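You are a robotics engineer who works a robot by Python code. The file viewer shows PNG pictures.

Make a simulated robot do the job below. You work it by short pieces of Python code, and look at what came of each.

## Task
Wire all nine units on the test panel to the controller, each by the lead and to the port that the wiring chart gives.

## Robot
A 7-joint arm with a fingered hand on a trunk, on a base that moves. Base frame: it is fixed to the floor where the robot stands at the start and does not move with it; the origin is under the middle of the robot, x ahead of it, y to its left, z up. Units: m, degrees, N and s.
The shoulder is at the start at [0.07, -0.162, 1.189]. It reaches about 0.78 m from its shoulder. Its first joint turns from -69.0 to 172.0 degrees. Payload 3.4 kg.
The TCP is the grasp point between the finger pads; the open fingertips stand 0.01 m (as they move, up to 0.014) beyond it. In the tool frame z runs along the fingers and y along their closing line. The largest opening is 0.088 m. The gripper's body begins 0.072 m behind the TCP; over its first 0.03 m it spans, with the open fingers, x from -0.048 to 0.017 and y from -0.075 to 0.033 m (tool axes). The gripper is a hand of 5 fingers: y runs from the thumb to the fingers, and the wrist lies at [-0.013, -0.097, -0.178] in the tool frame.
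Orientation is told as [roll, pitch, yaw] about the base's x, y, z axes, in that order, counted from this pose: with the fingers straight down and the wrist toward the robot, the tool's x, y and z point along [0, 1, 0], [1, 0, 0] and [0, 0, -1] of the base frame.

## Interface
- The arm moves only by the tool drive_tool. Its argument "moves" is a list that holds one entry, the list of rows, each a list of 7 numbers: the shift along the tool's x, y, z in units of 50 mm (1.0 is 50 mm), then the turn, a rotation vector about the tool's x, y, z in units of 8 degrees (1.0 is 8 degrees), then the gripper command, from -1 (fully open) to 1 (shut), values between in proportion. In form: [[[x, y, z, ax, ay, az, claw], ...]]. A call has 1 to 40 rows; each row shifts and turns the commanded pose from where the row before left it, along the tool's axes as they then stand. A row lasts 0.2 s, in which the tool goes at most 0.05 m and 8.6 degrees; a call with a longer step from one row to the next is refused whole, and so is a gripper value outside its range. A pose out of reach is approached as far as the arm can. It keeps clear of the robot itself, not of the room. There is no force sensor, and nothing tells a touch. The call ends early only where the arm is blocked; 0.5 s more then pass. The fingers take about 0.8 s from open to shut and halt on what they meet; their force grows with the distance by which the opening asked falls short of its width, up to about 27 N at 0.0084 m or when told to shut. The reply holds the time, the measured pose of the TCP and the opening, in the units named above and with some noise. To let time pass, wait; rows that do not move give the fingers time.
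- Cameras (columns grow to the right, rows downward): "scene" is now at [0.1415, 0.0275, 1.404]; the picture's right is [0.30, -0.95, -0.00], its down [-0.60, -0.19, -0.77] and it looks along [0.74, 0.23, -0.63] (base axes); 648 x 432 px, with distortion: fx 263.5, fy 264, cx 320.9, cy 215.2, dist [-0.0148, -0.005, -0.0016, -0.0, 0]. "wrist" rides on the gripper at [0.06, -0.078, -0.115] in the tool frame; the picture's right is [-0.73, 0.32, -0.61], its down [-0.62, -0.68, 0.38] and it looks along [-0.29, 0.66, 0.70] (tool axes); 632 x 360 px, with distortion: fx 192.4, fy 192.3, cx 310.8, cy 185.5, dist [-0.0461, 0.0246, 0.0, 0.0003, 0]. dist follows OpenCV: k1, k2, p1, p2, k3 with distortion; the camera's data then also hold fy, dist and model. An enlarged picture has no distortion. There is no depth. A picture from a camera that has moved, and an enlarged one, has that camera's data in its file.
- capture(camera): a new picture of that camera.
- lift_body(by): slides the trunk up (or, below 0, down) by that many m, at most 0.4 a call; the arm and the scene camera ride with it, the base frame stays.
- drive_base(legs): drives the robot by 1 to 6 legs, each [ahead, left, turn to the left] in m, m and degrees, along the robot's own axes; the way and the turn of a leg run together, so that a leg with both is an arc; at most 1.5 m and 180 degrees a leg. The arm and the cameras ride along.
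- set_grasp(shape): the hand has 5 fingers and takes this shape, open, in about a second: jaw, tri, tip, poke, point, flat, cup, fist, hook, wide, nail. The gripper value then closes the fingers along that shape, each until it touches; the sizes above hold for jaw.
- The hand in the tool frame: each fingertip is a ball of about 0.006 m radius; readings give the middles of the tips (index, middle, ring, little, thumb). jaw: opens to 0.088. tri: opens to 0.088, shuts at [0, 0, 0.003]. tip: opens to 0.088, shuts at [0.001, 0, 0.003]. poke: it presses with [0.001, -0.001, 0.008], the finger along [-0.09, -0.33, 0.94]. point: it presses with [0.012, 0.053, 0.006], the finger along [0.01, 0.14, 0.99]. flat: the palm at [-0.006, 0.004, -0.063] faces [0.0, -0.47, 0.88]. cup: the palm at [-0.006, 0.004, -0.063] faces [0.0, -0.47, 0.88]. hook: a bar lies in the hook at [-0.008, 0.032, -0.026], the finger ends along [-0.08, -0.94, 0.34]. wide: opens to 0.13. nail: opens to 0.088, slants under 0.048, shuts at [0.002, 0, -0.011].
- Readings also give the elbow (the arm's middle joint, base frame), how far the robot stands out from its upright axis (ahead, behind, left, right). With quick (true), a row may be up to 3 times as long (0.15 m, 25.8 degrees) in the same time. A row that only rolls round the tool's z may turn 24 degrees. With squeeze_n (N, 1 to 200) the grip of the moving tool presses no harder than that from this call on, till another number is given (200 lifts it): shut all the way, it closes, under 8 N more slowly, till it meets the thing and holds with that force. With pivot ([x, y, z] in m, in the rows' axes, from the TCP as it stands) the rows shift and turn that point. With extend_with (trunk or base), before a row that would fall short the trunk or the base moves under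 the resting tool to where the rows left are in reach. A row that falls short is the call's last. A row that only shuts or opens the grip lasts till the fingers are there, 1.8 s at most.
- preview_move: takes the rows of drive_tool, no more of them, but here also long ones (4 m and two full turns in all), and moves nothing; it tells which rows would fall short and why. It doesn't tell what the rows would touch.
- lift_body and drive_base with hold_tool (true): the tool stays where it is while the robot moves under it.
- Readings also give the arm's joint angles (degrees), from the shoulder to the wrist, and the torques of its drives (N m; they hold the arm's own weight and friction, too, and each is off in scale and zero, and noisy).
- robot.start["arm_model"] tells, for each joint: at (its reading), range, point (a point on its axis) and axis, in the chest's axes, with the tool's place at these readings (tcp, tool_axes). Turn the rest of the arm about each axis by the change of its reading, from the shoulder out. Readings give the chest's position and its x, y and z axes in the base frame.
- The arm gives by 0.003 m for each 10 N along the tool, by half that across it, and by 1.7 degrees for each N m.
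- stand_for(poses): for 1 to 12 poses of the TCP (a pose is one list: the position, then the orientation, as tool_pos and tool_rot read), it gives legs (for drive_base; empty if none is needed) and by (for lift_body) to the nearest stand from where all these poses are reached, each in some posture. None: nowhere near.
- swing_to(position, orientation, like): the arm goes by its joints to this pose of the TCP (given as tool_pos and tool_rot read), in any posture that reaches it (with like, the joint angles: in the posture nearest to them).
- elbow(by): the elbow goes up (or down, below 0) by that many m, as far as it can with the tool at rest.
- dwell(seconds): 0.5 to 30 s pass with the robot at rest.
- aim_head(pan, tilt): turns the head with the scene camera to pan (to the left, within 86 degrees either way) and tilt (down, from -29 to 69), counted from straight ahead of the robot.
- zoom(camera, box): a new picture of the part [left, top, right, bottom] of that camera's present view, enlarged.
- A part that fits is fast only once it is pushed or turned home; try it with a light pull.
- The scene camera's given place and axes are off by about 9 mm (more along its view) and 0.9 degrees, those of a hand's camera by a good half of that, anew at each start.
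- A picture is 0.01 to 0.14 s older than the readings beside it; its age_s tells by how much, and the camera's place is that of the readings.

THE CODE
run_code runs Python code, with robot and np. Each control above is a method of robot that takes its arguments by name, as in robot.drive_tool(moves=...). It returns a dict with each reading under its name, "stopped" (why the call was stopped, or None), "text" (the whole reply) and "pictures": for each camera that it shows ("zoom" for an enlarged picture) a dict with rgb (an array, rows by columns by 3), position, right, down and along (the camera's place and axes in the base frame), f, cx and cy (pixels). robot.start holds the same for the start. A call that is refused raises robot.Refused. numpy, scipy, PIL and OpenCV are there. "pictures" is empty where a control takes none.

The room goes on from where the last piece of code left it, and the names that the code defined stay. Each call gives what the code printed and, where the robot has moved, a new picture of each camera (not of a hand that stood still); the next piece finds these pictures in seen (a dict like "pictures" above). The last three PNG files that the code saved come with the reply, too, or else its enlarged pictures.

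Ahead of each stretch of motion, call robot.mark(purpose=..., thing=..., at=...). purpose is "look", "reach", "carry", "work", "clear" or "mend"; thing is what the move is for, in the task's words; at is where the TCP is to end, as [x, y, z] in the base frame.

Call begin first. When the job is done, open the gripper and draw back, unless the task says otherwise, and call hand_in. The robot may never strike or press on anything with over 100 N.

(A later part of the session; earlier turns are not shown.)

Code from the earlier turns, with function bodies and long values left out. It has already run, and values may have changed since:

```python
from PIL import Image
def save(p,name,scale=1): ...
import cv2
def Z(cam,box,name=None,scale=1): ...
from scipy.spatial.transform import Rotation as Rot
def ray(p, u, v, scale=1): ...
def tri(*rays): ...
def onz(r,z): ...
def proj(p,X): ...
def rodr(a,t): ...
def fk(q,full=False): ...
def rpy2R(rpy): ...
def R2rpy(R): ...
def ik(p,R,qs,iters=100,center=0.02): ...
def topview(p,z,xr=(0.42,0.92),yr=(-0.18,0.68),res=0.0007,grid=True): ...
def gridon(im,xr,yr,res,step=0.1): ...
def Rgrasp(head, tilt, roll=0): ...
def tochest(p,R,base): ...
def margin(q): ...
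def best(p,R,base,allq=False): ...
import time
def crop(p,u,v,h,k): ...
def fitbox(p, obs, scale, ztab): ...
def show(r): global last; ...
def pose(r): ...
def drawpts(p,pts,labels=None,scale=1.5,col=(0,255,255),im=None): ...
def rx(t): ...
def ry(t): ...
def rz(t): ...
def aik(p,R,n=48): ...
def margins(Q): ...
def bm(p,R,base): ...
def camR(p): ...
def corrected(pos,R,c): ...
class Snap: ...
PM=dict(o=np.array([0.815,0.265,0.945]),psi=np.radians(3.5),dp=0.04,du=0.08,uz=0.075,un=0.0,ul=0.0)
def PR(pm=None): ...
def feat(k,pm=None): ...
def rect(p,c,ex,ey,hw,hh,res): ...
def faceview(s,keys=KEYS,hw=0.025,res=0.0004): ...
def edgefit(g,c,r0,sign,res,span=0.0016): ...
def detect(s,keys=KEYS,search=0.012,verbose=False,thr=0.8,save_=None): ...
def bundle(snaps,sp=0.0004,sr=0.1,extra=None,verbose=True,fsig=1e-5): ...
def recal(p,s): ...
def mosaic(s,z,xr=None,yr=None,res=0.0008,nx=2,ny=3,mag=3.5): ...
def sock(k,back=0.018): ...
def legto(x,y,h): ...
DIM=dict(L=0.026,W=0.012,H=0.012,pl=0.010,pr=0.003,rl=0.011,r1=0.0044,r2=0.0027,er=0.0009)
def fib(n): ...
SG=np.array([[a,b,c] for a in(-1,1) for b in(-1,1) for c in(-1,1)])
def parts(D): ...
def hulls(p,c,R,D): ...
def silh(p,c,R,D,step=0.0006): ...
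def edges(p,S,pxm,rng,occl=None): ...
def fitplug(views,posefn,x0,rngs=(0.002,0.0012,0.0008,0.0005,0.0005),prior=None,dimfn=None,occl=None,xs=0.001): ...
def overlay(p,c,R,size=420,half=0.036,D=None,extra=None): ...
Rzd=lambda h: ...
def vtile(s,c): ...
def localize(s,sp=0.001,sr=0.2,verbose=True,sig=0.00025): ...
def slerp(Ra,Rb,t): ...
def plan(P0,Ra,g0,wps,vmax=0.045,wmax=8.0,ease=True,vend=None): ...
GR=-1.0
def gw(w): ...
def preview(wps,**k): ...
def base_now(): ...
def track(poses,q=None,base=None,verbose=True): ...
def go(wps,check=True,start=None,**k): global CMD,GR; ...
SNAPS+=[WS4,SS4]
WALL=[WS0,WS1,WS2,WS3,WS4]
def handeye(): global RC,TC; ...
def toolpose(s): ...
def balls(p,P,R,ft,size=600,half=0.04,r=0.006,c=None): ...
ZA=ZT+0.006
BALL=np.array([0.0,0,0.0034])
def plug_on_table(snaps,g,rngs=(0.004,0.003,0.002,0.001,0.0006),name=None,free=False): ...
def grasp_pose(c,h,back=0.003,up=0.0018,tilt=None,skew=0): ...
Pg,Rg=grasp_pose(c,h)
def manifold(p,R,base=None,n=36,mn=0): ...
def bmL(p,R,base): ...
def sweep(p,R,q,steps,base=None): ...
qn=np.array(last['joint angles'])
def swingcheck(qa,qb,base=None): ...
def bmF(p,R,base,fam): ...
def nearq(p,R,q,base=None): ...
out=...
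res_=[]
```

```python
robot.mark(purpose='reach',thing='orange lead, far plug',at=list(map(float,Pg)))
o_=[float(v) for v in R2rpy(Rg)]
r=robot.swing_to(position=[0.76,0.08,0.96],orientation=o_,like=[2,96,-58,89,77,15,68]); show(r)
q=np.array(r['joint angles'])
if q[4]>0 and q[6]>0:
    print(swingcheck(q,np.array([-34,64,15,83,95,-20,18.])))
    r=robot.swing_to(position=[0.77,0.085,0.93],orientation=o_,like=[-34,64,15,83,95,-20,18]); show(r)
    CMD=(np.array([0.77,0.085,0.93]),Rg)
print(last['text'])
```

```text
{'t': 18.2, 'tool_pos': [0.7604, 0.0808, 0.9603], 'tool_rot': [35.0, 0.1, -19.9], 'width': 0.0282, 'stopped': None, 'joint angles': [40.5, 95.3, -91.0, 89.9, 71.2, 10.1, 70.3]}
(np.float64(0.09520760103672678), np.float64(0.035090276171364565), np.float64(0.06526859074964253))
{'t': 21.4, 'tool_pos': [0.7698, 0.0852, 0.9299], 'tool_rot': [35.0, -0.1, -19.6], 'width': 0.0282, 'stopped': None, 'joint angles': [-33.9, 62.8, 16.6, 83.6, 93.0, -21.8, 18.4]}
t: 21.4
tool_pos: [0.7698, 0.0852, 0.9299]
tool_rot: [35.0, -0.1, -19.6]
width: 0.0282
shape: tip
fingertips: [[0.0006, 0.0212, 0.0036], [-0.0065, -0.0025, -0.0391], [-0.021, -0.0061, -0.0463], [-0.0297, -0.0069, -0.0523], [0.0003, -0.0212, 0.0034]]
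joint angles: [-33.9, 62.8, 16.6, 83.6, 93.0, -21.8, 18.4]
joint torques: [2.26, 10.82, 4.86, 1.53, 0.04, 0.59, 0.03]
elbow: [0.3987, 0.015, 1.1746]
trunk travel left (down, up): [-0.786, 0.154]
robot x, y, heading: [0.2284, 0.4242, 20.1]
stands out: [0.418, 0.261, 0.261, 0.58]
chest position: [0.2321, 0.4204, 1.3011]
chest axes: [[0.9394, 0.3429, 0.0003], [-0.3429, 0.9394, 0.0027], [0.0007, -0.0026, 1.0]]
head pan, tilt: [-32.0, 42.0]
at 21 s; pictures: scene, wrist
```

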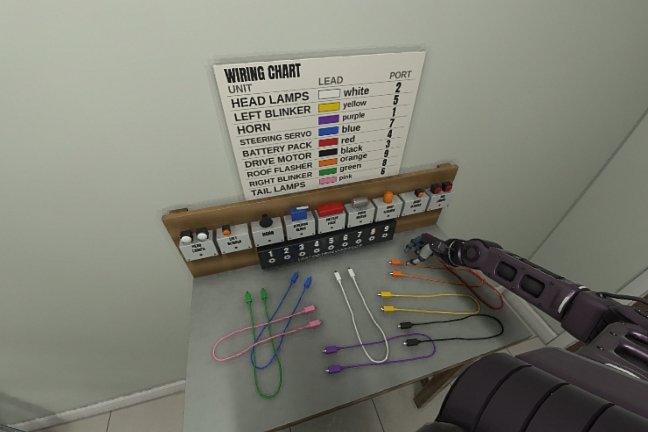

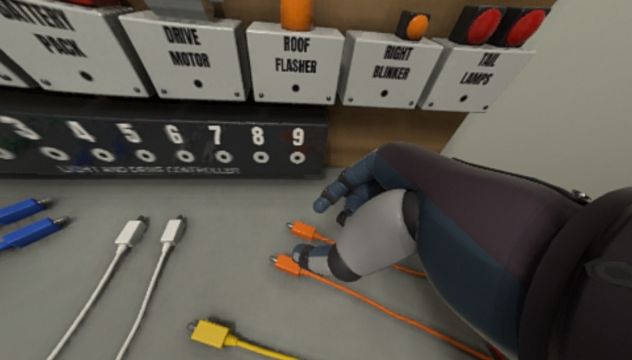

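```python
def look(name,scene=True,search=0.005,quiet=False):
    global WS,SS
    WS=Snap('wrist',name); detect(WS,search=search); WALL.append(WS)
    if len(WS.obs)>=3: localize(WS,0.0006,0.15,not quiet); SNAPS.append(WS)
    else: print('wrist: few features',list(WS.obs))
    if scene:
        SS=Snap('scene',name); detect(SS,search=search)
        if len(SS.obs)>=3: localize(SS,0.0006,0.1,not quiet); SNAPS.append(SS)
    P,R=toolpose(WS); print('tool',P,np.round(R2rpy(R),2),'reading-true mm',np.round((pose(last)[0]-P)*1e3,1),'cmd-true',np.round((CMD[0]-P)*1e3,1))
    return P,R
P,R=look('o1 pre')
c,h=plug_on_table([WS,SS],(0.8048,0.0901,70.3),rngs=(0.002,0.001,0.0006),free=True)
Pg,Rg=grasp_pose([c[0],c[1],ZA],h)
go([(Pg+[-0.004,0,0.036],Rg,gw(0.028)),(Pg+[0,0,0.016],Rg,gw(0.028))],start=(P,R),vmax=0.03)
P,R=look('o1 above')
c2,h2=plug_on_table([WS,SS],(c[0],c[1],h),rngs=(0.002,0.001,0.0006),name='b.png',free=True)
Image.fromarray(np.hstack([balls(WS.tile(P+0.03*SG,2,4),P,R,last['fingertips']),balls(SS.tile(P+0.03*SG,2),P,R,last['fingertips'])])).save('a.png')
```

```text
loc wrist 12 rms mrad 0.13 dpos [ 0.8  0.2 -0.7] drot [-0.06 -0.06  0.03]
loc scene 18 rms mrad 0.05 dpos [ 0.2 -0.2 -0.1] drot [-0.01 -0.   -0.03]
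tool [0.7691 0.086  0.9304] [ 35.13  -0.14 -19.56] reading-true mm [ 0.7 -0.8 -0.5] cmd-true [ 0.9 -1.  -0.4]
plug [0.8053 0.09   0.8583] 69.9 [(127, 177), (154, 184)]
{'t': 23.3, 'tool_pos': [0.8052, 0.0835, 0.8806], 'tool_rot': [34.8, 0.0, -20.2], 'width': 0.0272, 'stopped': None, 'joint angles': [-10.3, 54.9, 4.3, 65.3, 96.0, -27.3, 2.6]}
   err mm [ 1.6 -1.9  0.8] deg [-0.19  0.07 -0.05]
loc wrist 8 rms mrad 0.17 dpos [0.3 0.9 0.1] drot [ 0.05  0.01 -0.06]
loc scene 18 rms mrad 0.05 dpos [ 0.1 -0.2 -0.1] drot [-0.02 -0.01 -0.03]
tool [0.8045 0.0853 0.8801] [ 34.98  -0.03 -20.26] reading-true mm [ 0.7 -1.8  0.5] cmd-true [-0.9  0.1 -0.4]
plug [0.8051 0.09   0.8586] 69.6 [(77, 176), (131, 183)]
at 23 s; pictures: scene, wrist, b.png, a.png
```

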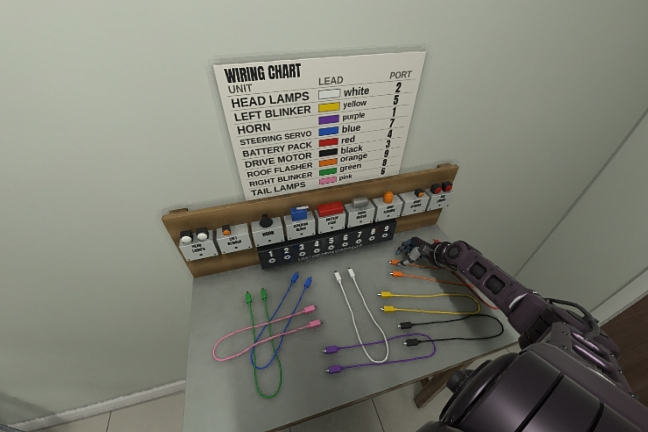

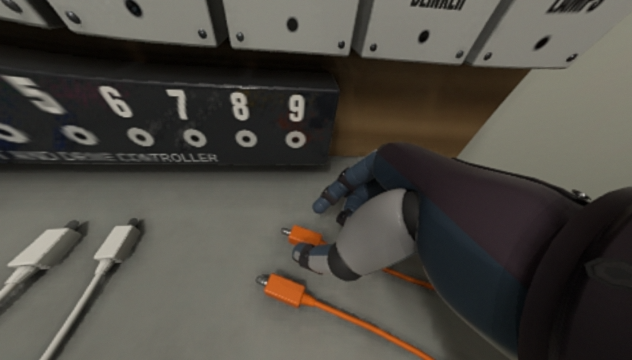

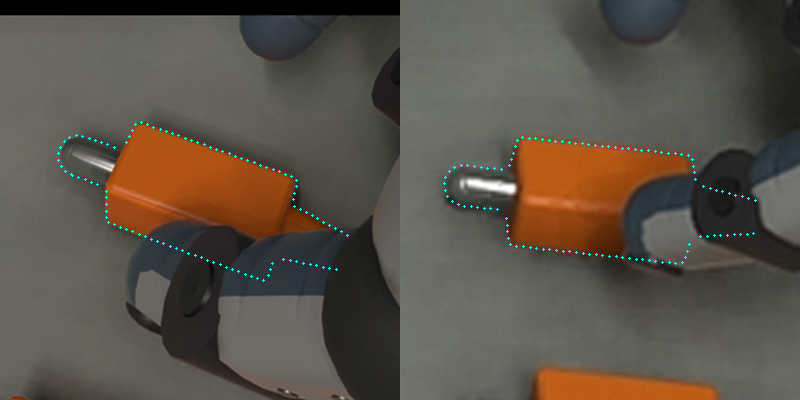

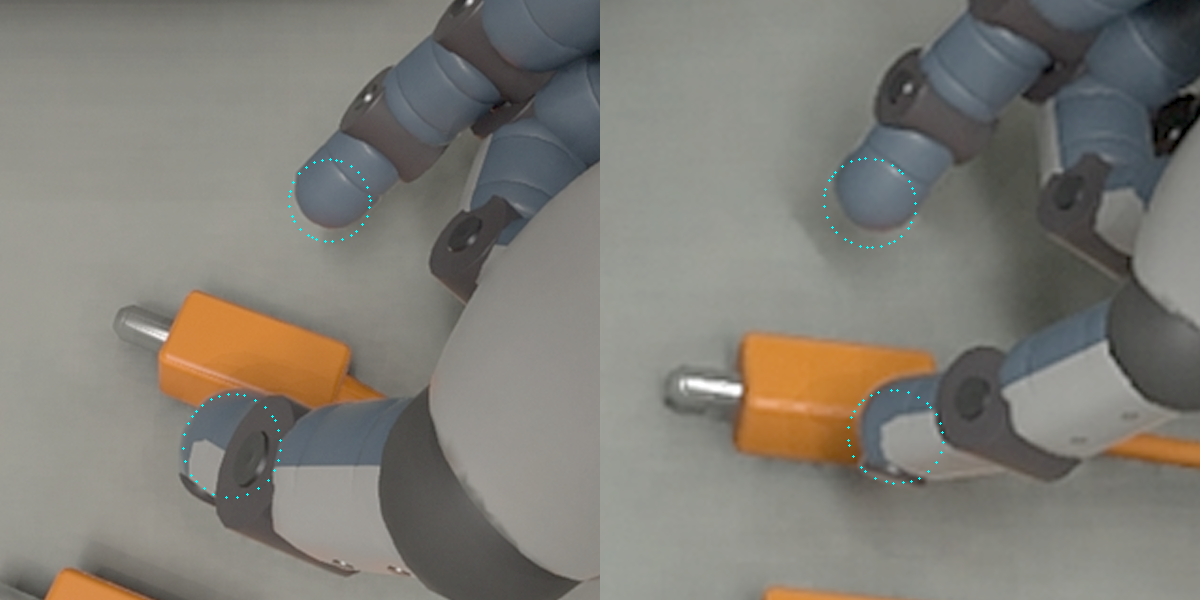

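```python
t=time.time()
for s in SNAPS: s.over=None
bundle(SNAPS); handeye()
for s in SNAPS: localize(s,getattr(s,'sp',0.0006),0.15,verbose=False)
print(time.time()-t)
for s in SNAPS:
    if s.cam=='wrist':
        e=np.array([s.norm(feat(k))-s.obs[k] for k in s.obs]); u=np.array(list(s.obs.values()))
        print(s.name,' '.join('(%.1f,%.1f):%.2f,%.2f'%(*a,*(b*1e3)) for a,b in zip(u,e)))
for s in WALL:
    P,R=pose(s.read); print(R.T@(s.pos0-P))
c2,h2=plug_on_table([WS,SS],(c[0],c[1],h),rngs=(0.002,0.001,0.0006),free=True)
print(toolpose(WS)[0])
```

```text
o [0.8677 0.2773 0.9049] +- [0.0017 0.0008 0.0015] psi 3.6677608033258275 {'dp': 0.04394, 'du': 0.08589, 'uz': 0.08282, 'un': -0.00037, 'ul': 0.0} [0.     0.0001 0.0001 0.0001 0.    ] cost 43.03822158252328
scene [0.6279 7.9189 6.8801] [-0.0911  0.4334  0.3419] +- [0.9927 1.0517 1.9211] [0.0781 0.0687 0.0646] -2.8786896808927716e-08
wrist [-3.329  -2.5447  4.6977] [ 0.0939 -0.2637 -0.1826] +- [0.7815 0.7438 2.0529] [0.0682 0.0601 0.0681] 9.153229098610764e-08
wrist start 17 0.17 [ 0.  -0.1  0.1] [ 0.04 -0.05  0.09]
scene lift 11 0.03 [-0.   0.  -0.1] [-0.01 -0.04  0.  ]
wrist lift 17 0.2 [0.  0.1 0. ] [-0.09 -0.04  0.02]
scene stand1 17 0.05 [-0.   0.2 -0.2] [0.03 0.03 0.  ]
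wrist stand1 12 0.12 [ 0.9 -0.5  0.4] [-0.1   0.07 -0.02]
wrist way1 8 0.15 [-0.  -0.1 -0.2] [ 0.06  0.02 -0.03]
wrist pre-o1 14 0.12 [ 0.3  0.1 -0.3] [-0.03  0.01 -0.1 ]
scene pre-o1 18 0.05 [ 0.  -0.   0.1] [0.01 0.03 0.01]
wrist o1 pre 12 0.1 [0.1 0.  0.7] [ 0.05  0.03 -0.06]
scene o1 pre 18 0.04 [ 0.  -0.   0.1] [0.   0.03 0.01]
wrist o1 above 8 0.13 [-0.5 -0.1 -0.2] [-0.01 -0.01  0.07]
scene o1 above 18 0.04 [ 0.  -0.   0.1] [0.   0.03 0.  ]
5.190066814422607
start (-0.5,-0.6):0.17,0.00 (-0.4,-0.6):0.08,-0.14 (-0.3,-0.5):0.11,-0.21 (-0.3,-0.5):0.14,0.09 (-0.2,-0.4):0.16,0.16 (-0.2,-0.4):0.23,0.23 (-0.1,-0.4):-0.17,0.09 (-0.1,-0.3):-0.17,0.22 (-0.0,-0.3):-0.26,0.24 (-0.5,-0.9):-0.27,0.06 (-0.4,-0.8):0.01,-0.11 (-0.3,-0.6):-0.02,-0.17 (-0.2,-0.5):0.06,-0.03 (-0.1,-0.4):0.16,0.10 (0.0,-0.3):-0.39,0.04 (0.1,-0.3):0.02,-0.31 (0.2,-0.2):0.03,-0.25
lift (-0.5,-0.5):0.04,-0.11 (-0.4,-0.5):-0.02,-0.19 (-0.4,-0.4):0.05,-0.20 (-0.3,-0.4):0.09,0.16 (-0.3,-0.3):0.15,0.24 (-0.2,-0.3):0.22,0.35 (-0.2,-0.3):0.30,0.45 (-0.2,-0.2):-0.10,-0.01 (-0.1,-0.2):-0.18,0.01 (-0.6,-0.7):-0.06,0.18 (-0.5,-0.6):-0.10,-0.31 (-0.3,-0.5):-0.11,-0.25 (-0.2,-0.4):0.03,0.03 (-0.1,-0.3):0.21,0.26 (-0.1,-0.3):-0.27,-0.14 (0.0,-0.2):-0.20,0.04 (0.1,-0.1):-0.01,-0.41
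stand1 (0.0,0.3):0.03,-0.11 (0.1,0.3):-0.06,-0.14 (0.2,0.6):0.07,0.04 (0.3,0.6):0.12,0.21 (0.3,0.6):0.01,0.13 (-0.0,0.1):0.06,0.03 (0.0,0.2):0.04,0.18 (0.1,0.3):-0.16,-0.26 (0.3,0.6):-0.05,-0.01 (0.4,0.7):0.02,0.24 (0.5,0.7):-0.06,-0.20 (0.5,0.8):-0.00,-0.12
way1 (-0.1,0.1):0.12,-0.15 (-0.0,0.2):-0.03,-0.24 (0.0,0.2):-0.15,0.27 (0.4,0.5):0.24,0.19 (0.5,0.5):-0.14,-0.17 (-0.4,-0.2):-0.04,-0.03 (-0.2,-0.1):0.01,0.15 (-0.0,0.0):0.01,-0.02
pre-o1 (-1.4,0.0):-0.02,-0.12 (-1.2,0.0):-0.10,-0.15 (-1.0,0.0):-0.01,-0.05 (-0.8,0.0):-0.01,-0.06 (-0.6,0.0):0.05,0.06 (-0.4,0.0):-0.04,0.05 (-0.3,0.0):0.33,0.11 (-0.1,-0.0):0.01,0.11 (-1.5,-0.3):0.10,0.09 (-1.0,-0.3):-0.14,-0.08 (-0.5,-0.3):-0.09,0.24 (-0.1,-0.3):0.12,0.07 (0.2,-0.2):-0.00,-0.07 (0.6,-0.2):-0.10,-0.21
o1 pre (-1.3,-0.2):0.09,-0.05 (-1.1,-0.2):-0.08,-0.07 (-0.9,-0.2):-0.05,0.10 (-0.7,-0.2):-0.15,0.07 (-0.5,-0.1):0.01,-0.14 (-0.3,-0.1):0.02,-0.13 (-0.1,-0.1):-0.14,0.09 (-1.2,-0.6):0.01,0.15 (-0.6,-0.5):0.04,-0.08 (-0.1,-0.5):0.07,0.14 (0.4,-0.5):0.17,-0.05 (0.8,-0.5):-0.07,-0.05
o1 above (-1.2,-0.3):0.15,-0.07 (-0.9,-0.3):-0.16,-0.18 (-0.6,-0.2):-0.08,0.12 (-0.3,-0.2):0.15,0.24 (-0.1,-0.2):-0.17,-0.01 (-0.1,-0.9):-0.01,0.00 (0.6,-0.8):0.16,0.02 (1.2,-0.7):-0.09,-0.10
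[ 0.0601 -0.0793 -0.1163]
[ 0.0597 -0.0789 -0.1154]
[ 0.0595 -0.0801 -0.1157]
[ 0.0585 -0.0788 -0.1162]
[ 0.0609 -0.0779 -0.1149]
[ 0.0601 -0.0801 -0.1165]
[ 0.0595 -0.0798 -0.1149]
plug [0.8048 0.09   0.8582] 69.6 [(78, 176), (131, 183)]
[0.8041 0.0849 0.8802]
at 23 s; pictures: 166_zoom.png
```

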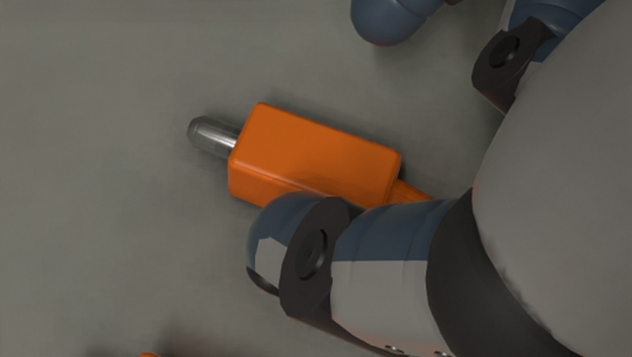

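```python
ZT=0.8523; ZA=ZT+0.006
Pg,Rg=grasp_pose([c2[0],c2[1],ZA],h2,up=0.0018)
go([(Pg,Rg,gw(0.024))],start=toolpose(WS),vmax=0.009)
P,R=look('o1 down',quiet=True)
im1=np.hstack([balls(WS.tile(P+0.03*SG,2,4),P,R,last['fingertips'],500),balls(SS.tile(P+0.03*SG,2),P,R,last['fingertips'],500)])
print('ball height',(P+R@BALL)[2]-ZT, 'in plug frame',Rzd(h2).T@(P+R@BALL-c2))
def grip(g,**k):
    global GR
    r=robot.drive_tool(moves=[[[0,0,0,0,0,0,g]]],**k); GR=g; show(r); print(r['fingertips'][0],r['fingertips'][4]); return r
if abs((P+R@BALL)[2]-ZT-0.0078)<0.0012:
    grip(1.0)
    P,R=look('o1 shut',quiet=True)
    im2=np.hstack([balls(WS.tile(P+0.03*SG,2,4),P,R,last['fingertips'],500),balls(SS.tile(P+0.03*SG,2),P,R,last['fingertips'],500)])
    im1=np.vstack([im1,im2])
Image.fromarray(im1).save('a.png')
```

```text
{'t': 24.1, 'tool_pos': [0.8036, 0.0851, 0.8619], 'tool_rot': [34.8, -0.1, -20.2], 'width': 0.0228, 'stopped': None, 'joint angles': [-7.8, 51.9, 4.6, 61.2, 97.3, -28.3, -3.2]}
   err mm [ 0.5 -0.3 -1. ] deg [-0.22 -0.02  0.25]
tool [0.8025 0.085  0.8626] [ 35.01  -0.04 -20.23] reading-true mm [ 1.1  0.1 -0.7] cmd-true [0.6 0.4 0.2]
ball height 0.0075595893096174205 in plug frame [-0.0036  0.0004  0.0016]
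{'t': 25.4, 'tool_pos': [0.8036, 0.0853, 0.862], 'tool_rot': [34.8, 0.0, -20.2], 'width': 0.009, 'stopped': None, 'joint angles': [-7.8, 51.9, 4.5, 61.3, 97.3, -28.2, -3.0]}
[0.001, 0.0081, 0.0019] [-0.0024, -0.0113, 0.0011]
tool [0.8025 0.0851 0.8627] [ 34.98  -0.04 -20.23] reading-true mm [ 1.1  0.2 -0.7] cmd-true [0.6 0.2 0.2]
at 25 s; pictures: scene, wrist, a.png
```

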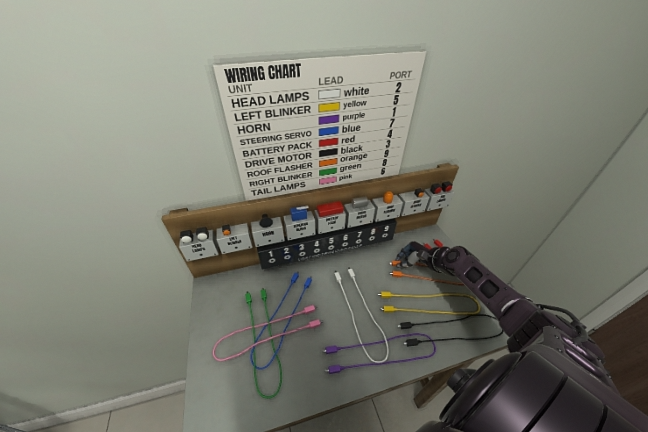

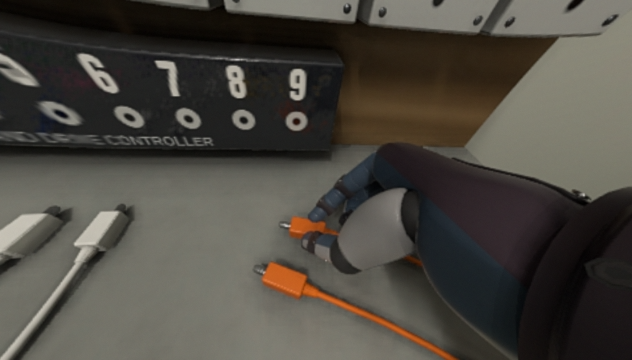

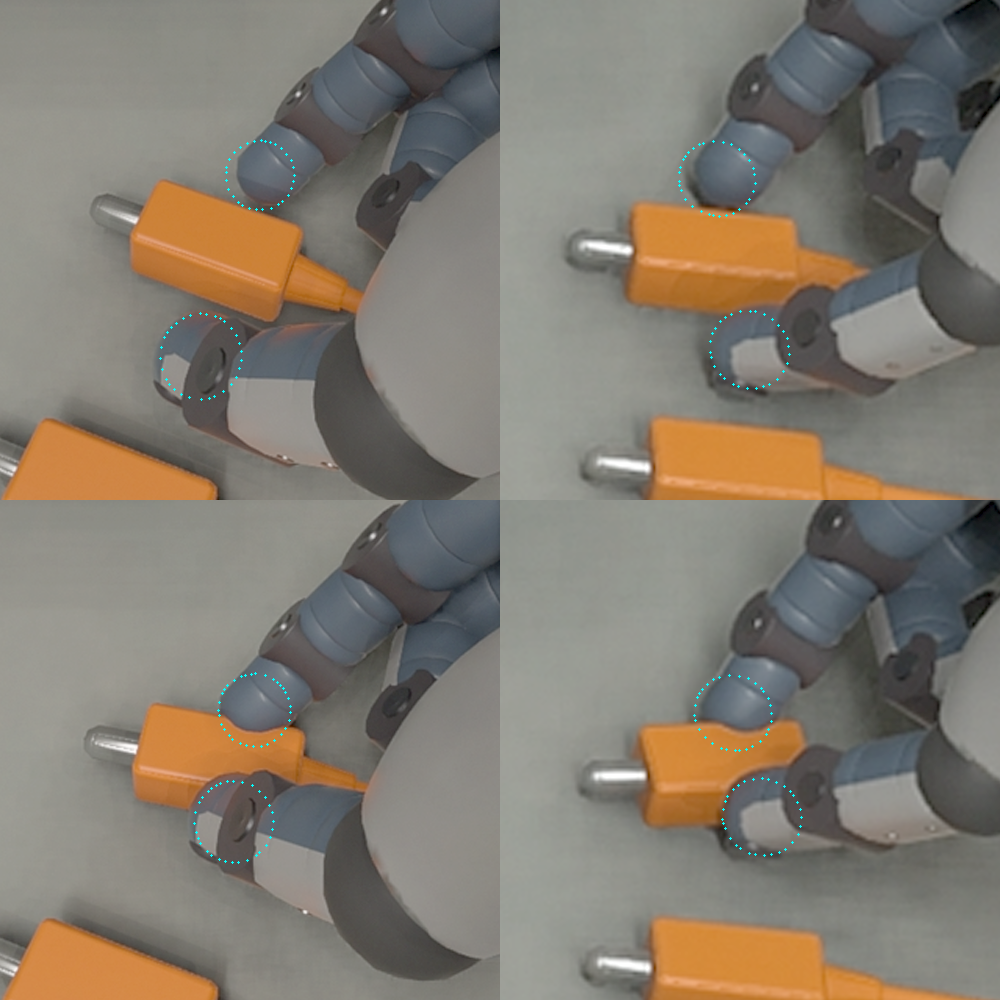

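```python
def capsules(ft):
    ft=np.array(ft); i,t=ft[0],ft[4]
    return [(t,t+[-0.001,-0.007,-0.012],0.0072),(t+[-0.001,-0.007,-0.012],np.array([-0.004,-0.03,-0.04]),0.0088),(np.array([-0.004,-0.03,-0.04]),np.array([-0.004,-0.04,-0.075]),0.014),
            (i,i+[0.002,0.011,-0.008],0.0066),(i+[0.002,0.011,-0.008],np.array([0.006,0.028,-0.02]),0.0066)]
def occluder(P,R,ft):
    B=[(P+R@(a+(b-a)*s),r) for a,b,r in capsules(ft) for s in np.linspace(0,1,7)]
    C=np.array([b[0] for b in B]); rad=np.array([b[1] for b in B])
    def f(p,q):
        uv=proj(p,C); rp=rad*p['f']/((C-p['position'])@p['along'])
        return (np.linalg.norm(q[:,None]-uv[None],axis=2)<rp[None]).any(1)
    return f
RPN=lambda tilt=35: Rgrasp(0,tilt).T   # nominal plug axes in the tool frame
def plug_in_hand(snaps,P,R,guess,name=None,rngs=(0.003,0.002,0.0012,0.0007,0.0005,0.0004),ysig=0.0015,size=480):
    c0,Rp0=guess; ft=np.array(last['fingertips']); ym=(ft[0,1]+ft[4,1])/2
    pf=lambda x:(P+R@x[:3],R@Rp0@Rot.from_rotvec(x[3:]*20).as_matrix())
    cw=P+R@c0; V=[s.tile(cw+0.02*SG*[1,1,0.8],2) for s in snaps]
    mid=(ft[0]+ft[4])/2
    def pr(x):
        Rp=Rp0@Rot.from_rotvec(x[3:]*20).as_matrix(); return np.r_[(Rp.T@(mid-x[:3]))[1]/ysig,x[3:]*20/np.radians(10)]
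    x,q=fitplug(V,pf,np.r_[c0,0,0,0],rngs=rngs,prior=pr,occl=occluder(P,R,ft))
    ct,Rp=x[:3],Rp0@Rot.from_rotvec(x[3:]*20).as_matrix(); cw,Rw=pf(x)
    print('in hand c',np.round(ct*1e3,1),'rot vs nominal (roll,pitch,yaw)',np.round(Rot.from_matrix(RPN().T@Rp).as_euler('xyz',degrees=True),1),q,'| index,thumb in plug',np.round(Rp.T@(ft[0]-ct)*1e3,1),np.round(Rp.T@(ft[4]-ct)*1e3,1))
    if name: Image.fromarray(np.hstack([overlay(v,cw,Rw,size,0.03) for v in V])).save(name)
    return ct,Rp
g0=(R.T@(c2-P),R.T@Rzd(h2+5))
HP=plug_in_hand([WS,SS],P,R,g0,'a.png'); print(P+R@HP[0],Rot.from_matrix(R@HP[1]).as_euler('xyz',degrees=True))
HPw=plug_in_hand([WS],P,R,HP,'b.png',rngs=(0.0007,0.0005,0.0004)); print(P+R@HPw[0])
```

```text
in hand c [-1.6  4.6 12.3] rot vs nominal (roll,pitch,yaw) [-32.3 -13.7  18.7] [(59, 166), (45, 153)] | index,thumb in plug [-2.3 -7.5  8.1] [ 0.5  9.9 16.7]
[0.8088 0.0889 0.8517] [-32.3352 -13.6353  88.4451]
in hand c [-2.6  6.  14.7] rot vs nominal (roll,pitch,yaw) [-33.5 -13.2  18.5] [(72, 166)] | index,thumb in plug [-1.8 -7.9 10.7] [ 0.9  9.4 19.8]
[0.8103 0.0889 0.8492]
at 25 s; pictures: a.png, b.png
```

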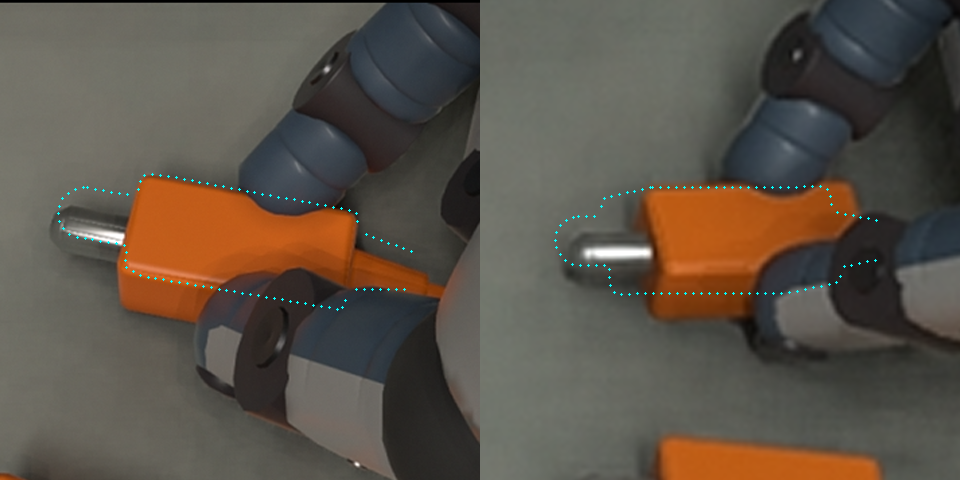

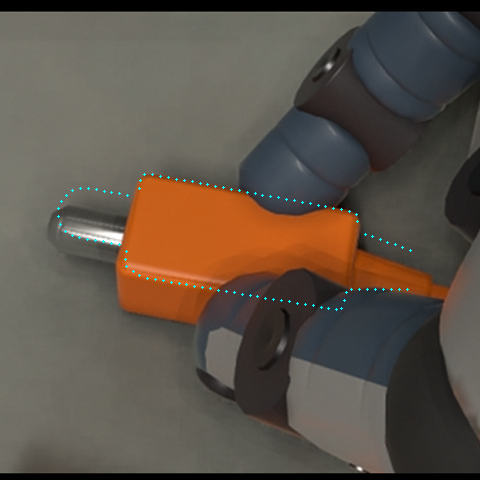

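```python
COL=dict(orange=(190,85,20),yellow=(190,160,15),red=(160,25,25),green=(30,100,35),blue=(25,60,150),purple=(95,45,135),pink=(205,110,140),white=None,black=None)
def plugness(rgb,col):
    im=rgb.astype(np.float32)+3
    if COL[col] is not None:
        ref=np.array(COL[col],np.float32)+3; ref/=ref.sum(); ch=im/im.sum(2,keepdims=True); g=np.array([0.335,0.34,0.325],np.float32)
        d=np.linalg.norm(ch-ref,axis=2)/np.linalg.norm(ref-g); return np.clip((0.75-d)/0.4,0,1)
    l=im.mean(2); med=np.median(l)
    if col=='white': return np.clip((l-110)/50,0,1)*np.clip(1.5-(im.max(2)-im.min(2))/l/0.2,0,1)
    return np.clip((55-l)/20,0,1)*np.clip(1.5-(im.max(2)-im.min(2))/20,0,1)
def samp(im,uv):
    sh=uv.shape[:-1]; return cv2.remap(im,uv[...,0].reshape(sh[0],-1).astype(np.float32),uv[...,1].reshape(sh[0],-1).astype(np.float32),cv2.INTER_LINEAR,borderMode=cv2.BORDER_REPLICATE)
def coarse(views,c,R,col,st,sr,occl=None,pen=None,iters=10,N=1200,seed=0):
    """st: shift sigmas in the plug frame, sr: turn sigmas (deg). Cross-entropy search on edge and colour score."""
    rng=np.random.default_rng(seed); sig=np.r_[st,np.radians(sr)]; mu=np.zeros(6); C=np.diag(sig**2+1e-16); PT=parts(DIM); off=np.r_[0,np.cumsum([len(a) for a in PT])]; PT=np.vstack(PT)
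    PN=[plugness(p['rgb'],col) for p in views]; SQ=[np.sqrt(p['rgb'].astype(np.float32)+8)*16 for p in views]
    for it in range(iters):
        blur=np.interp(it,[0,iters-3],[0.0007,0.00022]); cm=c+R@mu[:3]; Rm=R@Rot.from_rotvec(mu[3:]).as_matrix()
        X=rng.multivariate_normal(mu,C,N); X[0]=mu; Rs=R@Rot.from_rotvec(X[:,3:]).as_matrix(); cs=c+X[:,:3]@R.T; sc=np.zeros(N)
        for p,pn,sq in zip(views,PN,SQ):
            S,pxm=silh(p,cm,Rm,DIM,0.0009)
            if occl is not None: S=S[~occl(p,S[:,4:6])]
            if len(S)<5: continue
            o=off[S[:,0].astype(int)]; L=PT[o+S[:,1].astype(int)]*(1-S[:,3:4])+PT[o+S[:,2].astype(int)]*S[:,3:4]
            uv=proj(p,(cs[:,None]+np.einsum('nij,mj->nmi',Rs,L)).reshape(-1,3)).reshape(N,-1,2); n=S[:,6:8]; s=max(blur*pxm,0.8)
            a=cv2.GaussianBlur(sq,(0,0),s*0.7); b=cv2.GaussianBlur(pn,(0,0),s*0.7)
            e=np.linalg.norm(samp(a,uv-n*s)-samp(a,uv+n*s),axis=2); e=e/(e+20)
            k=(samp(b,uv-n*s*1.3)-samp(b,uv+n*s*1.3))*(S[:,0]!=1)
            sc+=(e*np.where(S[:,0]==1,1.5,1)+k*(1.0 if COL[col] else 0.6)).sum(1)
        sc-=0.5*((X/(sig+1e-9))**2).sum(1)
        if pen is not None: sc-=pen(cs,Rs)
        i=np.argsort(-sc)[:N//20]; mu=X[i].mean(0); C=np.cov(X[i].T)*1.5+np.diag((sig*0.03)**2+1e-16)
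    return c+R@mu[:3],R@Rot.from_rotvec(mu[3:]).as_matrix()
def plug_in_hand(snaps,P,R,guess,col,name=None,st=(0.002,0.0015,0.0015),sr=(6,6,8),ysig=0.0012,size=480):
    c0,Rp0=guess; ft=np.array(last['fingertips']); mid=(ft[0]+ft[4])/2; midw=P+R@mid
    cw=P+R@c0; V=[s.tile(cw+0.02*SG*[1,1,0.8],2) for s in snaps]; oc=occluder(P,R,ft)
    if st is not None:
        cw,Rw=coarse(V,cw,R@Rp0,col,st,sr,oc,pen=lambda cs,Rs:0.5*(((midw-cs)*Rs[:,:,1]).sum(1)/ysig)**2); c0,Rp0=R.T@(cw-P),R.T@Rw
    pf=lambda x:(P+R@x[:3],R@Rp0@Rot.from_rotvec(x[3:]*20).as_matrix())
    def pr(x):
        Rp=Rp0@Rot.from_rotvec(x[3:]*20).as_matrix(); return np.r_[(Rp.T@(mid-x[:3]))[1]/ysig,x[3:]*20/np.radians(5)]
    x,q=fitplug(V,pf,np.r_[c0,0,0,0],rngs=(0.0006,0.0005,0.0004,0.0004),prior=pr,occl=oc)
    ct,Rp=x[:3],Rp0@Rot.from_rotvec(x[3:]*20).as_matrix(); cw,Rw=pf(x)
    print('in hand c',np.round(ct*1e3,1),'tip',np.round((ct+Rp[:,0]*TIP)*1e3,1),'roll,pitch,yaw vs nominal',np.round(Rot.from_matrix(RPN().T@Rp).as_euler('xyz',degrees=True),1),q,'| index,thumb in plug',np.round(Rp.T@(ft[0]-ct)*1e3,1),np.round(Rp.T@(ft[4]-ct)*1e3,1))
    if name: Image.fromarray(np.hstack([overlay(v,cw,Rw,size,0.03) for v in V])).save(name)
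    return ct,Rp
TIP=0.023
t=time.time()
HP=plug_in_hand([WS,SS],P,R,g0,'orange','a.png'); print(P+R@HP[0],Rot.from_matrix(R@HP[1]).as_euler('xyz',degrees=True))
HPw=plug_in_hand([WS],P,R,g0,'orange','b.png'); print(P+R@HPw[0],time.time()-t)
```

```text
in hand c [ 1.1 -2.2  5.6] tip [18.6 -4.9 20.2] roll,pitch,yaw vs nominal [-0.2  4.7  6.8] [(78, 178), (90, 182)] | index,thumb in plug [-3.6 -9.9  2.7] [-4.5  9.7  1.4]
[0.8019 0.0897 0.8588] [-0.2689  4.7617 76.5301]
in hand c [ 1.  -2.   5.9] tip [18.6 -4.8 20.4] roll,pitch,yaw vs nominal [0.5 4.4 7. ] [(81, 178)] | index,thumb in plug [-3.7 -9.7  3.1] [-4.5  9.9  1.6]
[0.8021 0.0897 0.8584] 4.681024074554443
at 25 s; pictures: a.png, b.png
```

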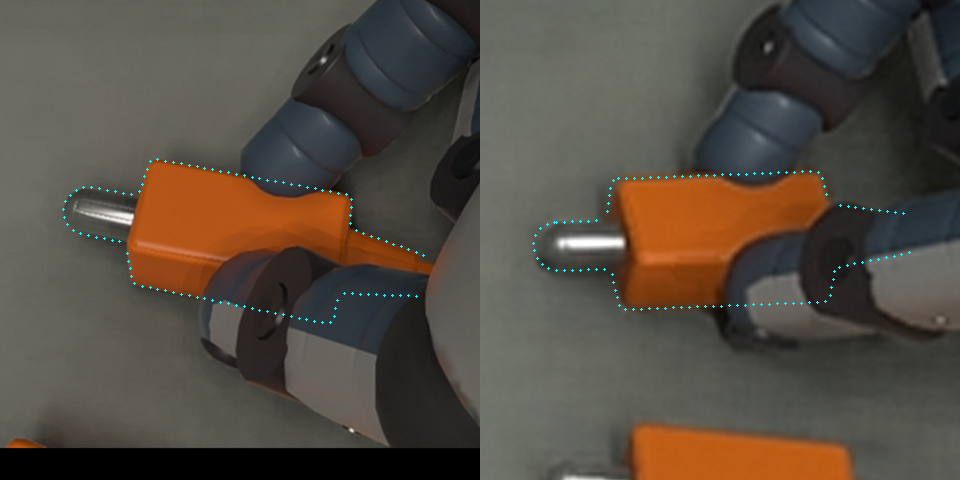

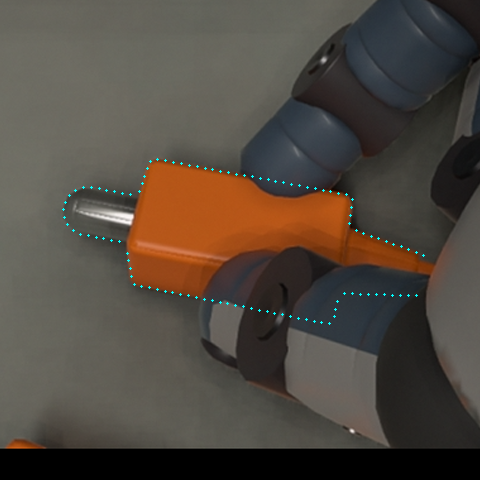

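```python
HS=[((0.006,0.029,-0.02),0.007),((0.01,0.024,-0.06),0.011),((-0.038,0.026,-0.03),0.01),((-0.038,0.024,-0.07),0.011),((0.003,-0.06,-0.09),0.016),((0.066,-0.092,-0.13),0.03),((-0.013,-0.097,-0.178),0.04),((-0.023,0.026,-0.018),0.007),((-0.002,-0.025,-0.035),0.011)]
HC=np.array([h[0] for h in HS]); HR=np.array([h[1] for h in HS])
def clear(poses):
    n=PR()[:,0]; out=[]
    for p,R in poses:
        H=p+HC@R.T; d=-(H-PM['o'])@n-HR+np.where(H[:,2]-HR>1.085,0.03,0); z=H[:,2]-HR-ZT; out.append((d.min(),d.argmin(),z.min()))
    o=np.array(out); i=o[:,0].argmin(); print('clear of panel %.1f mm (part %d, row %d), of table %.1f mm'%(o[i,0]*1e3,o[i,1],i,o[:,2].min()*1e3)); return o[i,0]
def insert_pose(k,HP,gap,roll,off=(0,0),pitch=0):
    """tool pose that puts the pin's tip `gap` before socket k; roll = turn of the hand about the plug axis"""
    ct,Rp=HP; Rn=PR(); ax=Rp[:,0]; ly=np.array([0,-1.,0]); ly=ly-ax*(ly@ax); ly/=np.linalg.norm(ly); Rq=np.stack([ax,ly,np.cross(ax,ly)],1)
    R=Rn@Rot.from_euler('y',pitch,degrees=True).as_matrix()@Rot.from_euler('x',roll,degrees=True).as_matrix()@Rq.T
    return feat(k)+Rn@np.array([-gap,off[0],off[1]])-R@(ct+ax*TIP),R
Pi,Ri=insert_pose('p9',HP,0.012,20)
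wp=[(P+[0,0,0.025],slerp(R,Ri,0.08),1),(Pi-0.022*PR()[:,0],slerp(R,Ri,0.9),1),(Pi,Ri,1)]
rows,poses=plan(P,R,1,wp,vmax=0.03); clear(poses); clear([insert_pose('p9',HP,-0.01,20)]); _=track(poses)
robot.mark(purpose='carry',thing='orange lead to port 9',at=list(map(float,Pi)))
go(wp,start=(P,R),vmax=0.03)
P,R=look('o1 pre-ins')
HP=plug_in_hand([WS,SS],P,R,HP,'orange','a.png')
def report(k,P,R,HP):
    Rn=PR(); ax=Rn.T@R@HP[1][:,0]; tip=Rn.T@(P+R@(HP[0]+HP[1][:,0]*TIP)-feat(k))
    print('tip rel',k,'(in,left,up) mm',np.round(tip*1e3,2),'axis yaw %.1f, up %.1f deg'%(np.degrees(np.arctan2(ax[1],ax[0])),np.degrees(np.arcsin(ax[2])))); return tip
report('p9',P,R,HP)
```

```text
clear of panel 31.0 mm (part 5, row 10), of table 18.8 mm
clear of panel 9.0 mm (part 5, row 0), of table 37.4 mm
[0.802 0.085 0.879] 54 [-12.  54.   5.  67.  91. -26.  10.]
[0.803 0.085 0.891] 50 [-16.  55.   8.  75.  72. -24.  37.]
[0.803 0.086 0.896] 48 [-18.  55.   8.  79.  54. -25.  63.]
[0.804 0.087 0.9  ] 47 [-19.  54.   9.  83.  40. -30.  82.]
[0.805 0.088 0.903] 45 [-18.  53.   9.  87.  31. -36.  96.]
[0.807 0.09  0.905] 39 [-17.  52.   8.  89.  25. -42. 108.]
[0.81  0.092 0.907] 31 [-14.  50.   8.  90.  21. -50. 114.]
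[0.813 0.093 0.907] 24 [-10.  49.   6.  91.  18. -57. 123.]
[0.817 0.095 0.908] 18 [ -7.  49.   3.  90.  16. -63. 130.]
[0.828 0.096 0.908] 14 [ -1.  49.  -0.  87.  16. -67. 135.]
[0.84  0.097 0.908] 13 [  3.  49.  -4.  84.  16. -68. 137.]
{'t': 28.3, 'tool_pos': [0.8414, 0.0971, 0.9079], 'tool_rot': [37.1, 20.2, -93.8], 'width': 0.0087, 'stopped': None, 'joint angles': [6.9, 31.0, 18.2, 84.1, 3.3, -72.9, 114.7]}
   err mm [1.8 0.5 0.1] deg [ 0.36  0.19 -0.22]
loc wrist 4 rms mrad 0.14 dpos [-0.7  0.5 -0.8] drot [ 0.08 -0.19  0.06]
loc scene 18 rms mrad 0.10 dpos [ 0.1  0.  -0. ] drot [-0.01 -0.   -0.03]
tool [0.8395 0.0966 0.9078] [ 37.16  20.18 -93.69] reading-true mm [1.9 0.5 0.1] cmd-true [ 0.1  0.  -0. ]
in hand c [-2.8 -2.6  8.2] tip [16.2 -1.7 21.2] roll,pitch,yaw vs nominal [ 8.9 -0.6 -2.4] [(10, 181), (44, 147)] | index,thumb in plug [ 0.8 -9.3  7.8] [ 6.4  7.9 11.5]
tip rel p9 (in,left,up) mm [-13.76  -2.06  -3.21] axis yaw -10.6, up 1.7 deg
at 30 s; pictures: scene, wrist, a.png
```

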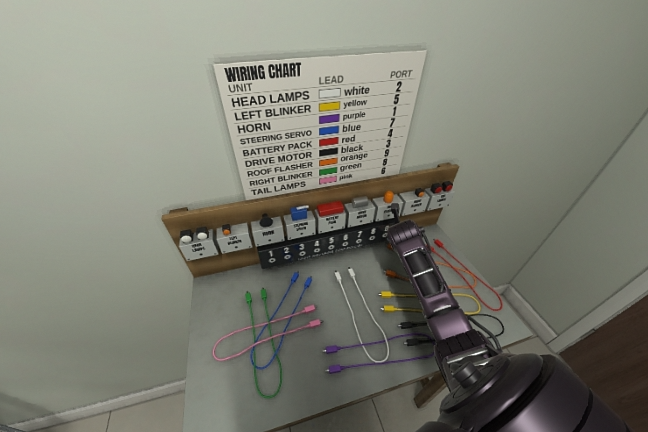

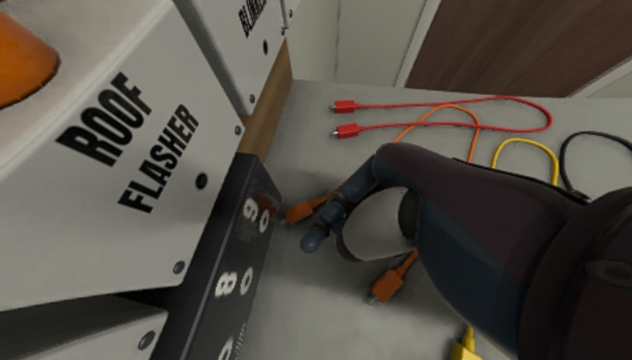

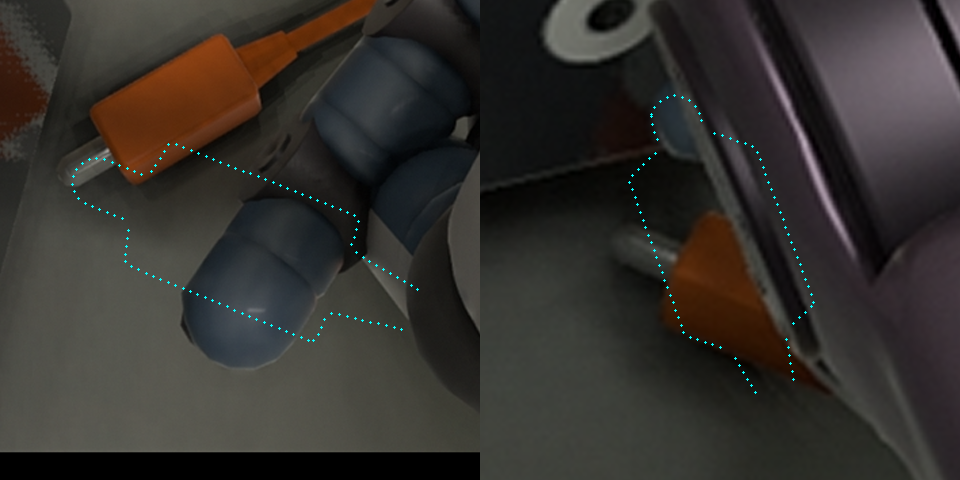

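```python
print(last['text'])
a=Z('wrist',[250,160,430,320],'a.png',1.6)
b=Z('scene',[360,200,468,290],'b.png',1.5)
```

```text
t: 28.3
tool_pos: [0.8414, 0.0971, 0.9079]
tool_rot: [37.1, 20.2, -93.8]
width: 0.0087
shape: tip
fingertips: [[0.001, 0.0078, 0.0032], [-0.008, -0.0021, -0.0489], [-0.0207, -0.0038, -0.0551], [-0.031, -0.0044, -0.0584], [0.0098, -0.0084, 0.0016]]
joint angles: [6.9, 31.0, 18.2, 84.1, 3.3, -72.9, 114.7]
joint torques: [5.51, 8.95, 2.78, 3.84, -0.21, 0.44, -0.07]
elbow: [0.4647, 0.1612, 1.043]
joints allow a turn about the tool's z of: [10.0, -160.0]
trunk travel left (down, up): [-0.786, 0.154]
robot x, y, heading: [0.2284, 0.4242, 20.1]
stands out: [0.482, 0.261, 0.261, 0.553]
chest position: [0.2329, 0.4207, 1.299]
chest axes: [[0.9393, 0.343, 0.0], [-0.343, 0.9393, 0.0022], [0.0008, -0.0021, 1.0]]
head pan, tilt: [-32.0, 42.0]
at 30 s; pictures: a.png, b.png
```

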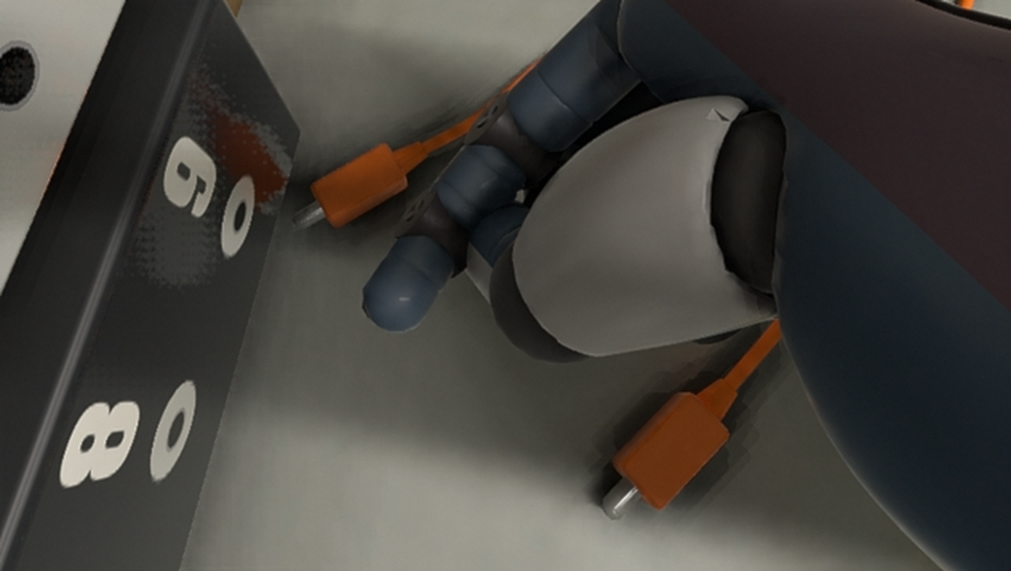

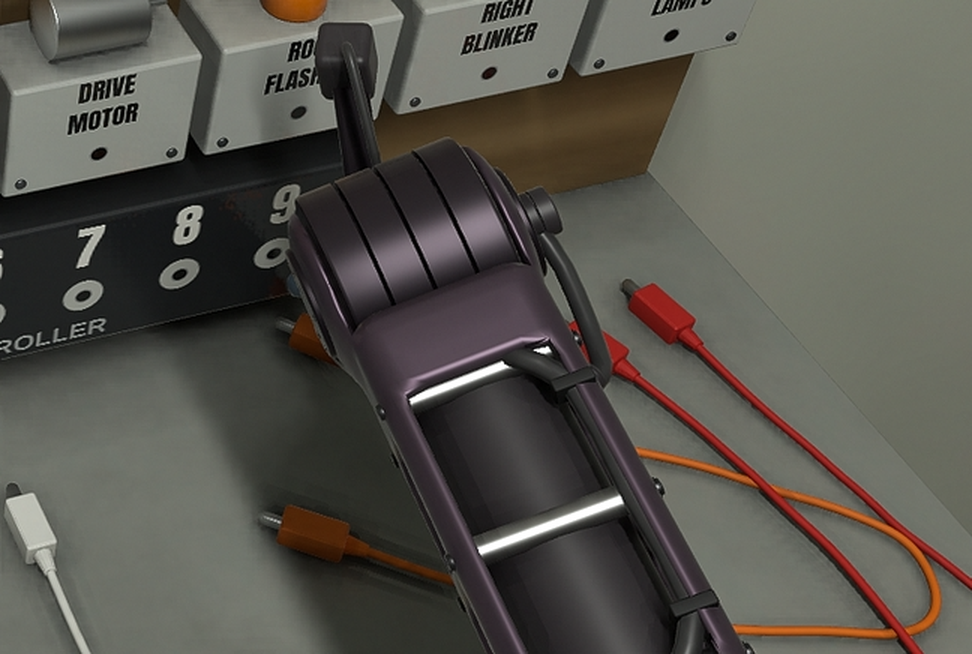

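```python
def plug_on_table(snaps,g,col,name=None,st=0.004,sh=8,free=False,hand=None,tilt=False):
    c=np.array([g[0],g[1],ZA]); V=[v for v in (vtile(s,c) for s in snaps) if v is not None]; oc=occluder(*hand) if hand else None
    c,Rw=coarse(V,c,Rzd(g[2]),col,(st,st,0.0015 if free else 1e-6),(8,4,sh) if tilt else (1e-4,1e-4,sh),oc,iters=12)
    if tilt:
        R0_=Rw; pf=lambda x:(np.array([x[0],x[1],x[2] if free else ZA]),R0_@Rot.from_rotvec(x[3:]*20).as_matrix()); x0=[*c,0,0,0]; pr=lambda x:np.r_[x[3:]*20/np.radians(4),(x[2]-c[2])/0.002]
    else:
        h=np.degrees(np.arctan2(Rw[1,0],Rw[0,0])); pr=None
        if free: pf=lambda x:(x[:3],Rzd(x[3]*1000)); x0=[*c,h/1000]
        else: pf=lambda x:(np.array([x[0],x[1],ZA]),Rzd(x[2]*1000)); x0=[c[0],c[1],h/1000]
    x,q=fitplug(V,pf,x0,rngs=(0.0009,0.0006,0.0005),occl=oc,prior=pr); c,R=pf(x); e=Rot.from_matrix(R).as_euler('xyz',degrees=True); print('plug',c,np.round(e,1),q)
    if name: Image.fromarray(np.hstack([overlay(v,c,R,400,0.03) for v in V])).save(name)
    return c,e[2]
WS=Snap('wrist','fallen'); detect(WS,search=0.004); localize(WS,0.0006,0.15); P,R=toolpose(WS)
a=WS.pic(a); t0=onz(ray(a,297,221,1.6),ZA); t1=onz(ray(a,422,152,1.6),ZA); print(t0,t1)
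g=(*((t0+t1)/2)[:2],np.degrees(np.arctan2(*(t0-t1)[[1,0]])))
c,h=plug_on_table([WS],g,'orange','a.png')
print('tip to face',-(c+Rzd(h)[:,0]*TIP-PM['o'])@PR()[:,0])
Pg,Rg=grasp_pose(c,h,up=0.001); clear([(Pg,Rg)]); print(bmL(Pg,Rg,base_now()))
r=robot.capture(camera='wrist'); print(r['text'])
```

```text
loc wrist 4 rms mrad 0.18 dpos [-0.5  0.6 -0.8] drot [ 0.09 -0.11  0.01]
[0.8789 0.0917 0.8583] [0.8485 0.0623 0.8583]
plug [0.864  0.0769 0.8583] [ 0.   0.  45.1] [(108, 176)]
tip to face -0.0006581217540472059
clear of panel -1.0 mm (part 0, row 0), of table 2.6 mm
(np.float64(38.72913390435527), array([  5.0358,  37.4643,  18.1469,  60.7291,  38.7485, -32.4278,  42.74  ]))
taken
at 30 s; pictures: a.png
```

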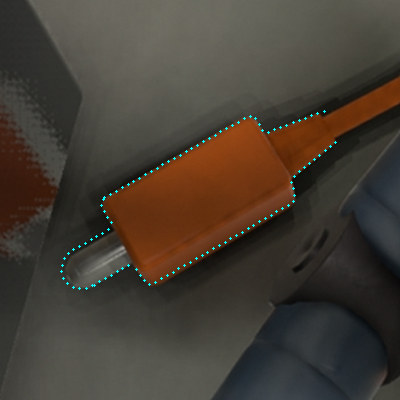

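```python
robot.mark(purpose='mend',thing='orange lead, fallen plug',at=list(map(float,Pg)))
d=Rzd(h)[:,0]
wp=[(Pg-0.018*d+[-0.008,0,0.024],Rg,gw(0.026))]
GR=gw(0.026)
rows,poses=plan(P,R,GR,wp,vmax=0.03); clear(poses)
go(wp,start=(P,R),vmax=0.03); print(last['fingertips'])
P,R=look('o1 again')
c,h=plug_on_table([WS,SS],(c[0],c[1],h),'orange','b.png',st=0.002,sh=4,free=True,hand=(P,R,last['fingertips']))
Pg,Rg=grasp_pose([c[0],c[1],ZA],h,up=0.001)
p=WS.tile(P+0.04*SG,2,3)
Image.fromarray(drawpts(p,np.array([Pg+Rg@[0,0.018,0.0034],Pg+Rg@[0,-0.018,0.0034],Pg+Rg@[0.006,0.035,-0.02]]),['i','t','pip'],1.8)).save('a.png')
```

```text
clear of panel 20.5 mm (part 0, row 7), of table 26.6 mm
{'t': 31.9, 'tool_pos': [0.8392, 0.059, 0.8862], 'tool_rot': [34.9, -0.3, -45.0], 'width': 0.0258, 'stopped': None, 'joint angles': [-6.4, 52.5, 3.3, 70.2, 38.7, -26.7, 70.3]}
   err mm [-0.6 -1.6  0.1] deg [-0.28 -0.14 -0.09]
[[0.0001, 0.0187, 0.0028], [-0.0069, -0.0032, -0.0396], [-0.0208, -0.006, -0.0474], [-0.0294, -0.007, -0.0521], [0.0004, -0.0196, 0.0032]]
loc wrist 6 rms mrad 0.15 dpos [-0.2  0.6 -0.8] drot [-0.   -0.04 -0.07]
loc scene 18 rms mrad 0.04 dpos [ 0.1 -0.1 -0.1] drot [-0.01 -0.   -0.02]
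tool [0.8399 0.0593 0.886 ] [ 34.82  -0.21 -45.09] reading-true mm [-0.7 -0.3  0.2] cmd-true [-0.1  1.3  0.1]
plug [0.8638 0.0773 0.8588] [ 0.   0.  45.8] [(123, 174), (148, 186)]
at 32 s; pictures: scene, wrist, b.png, a.png
```

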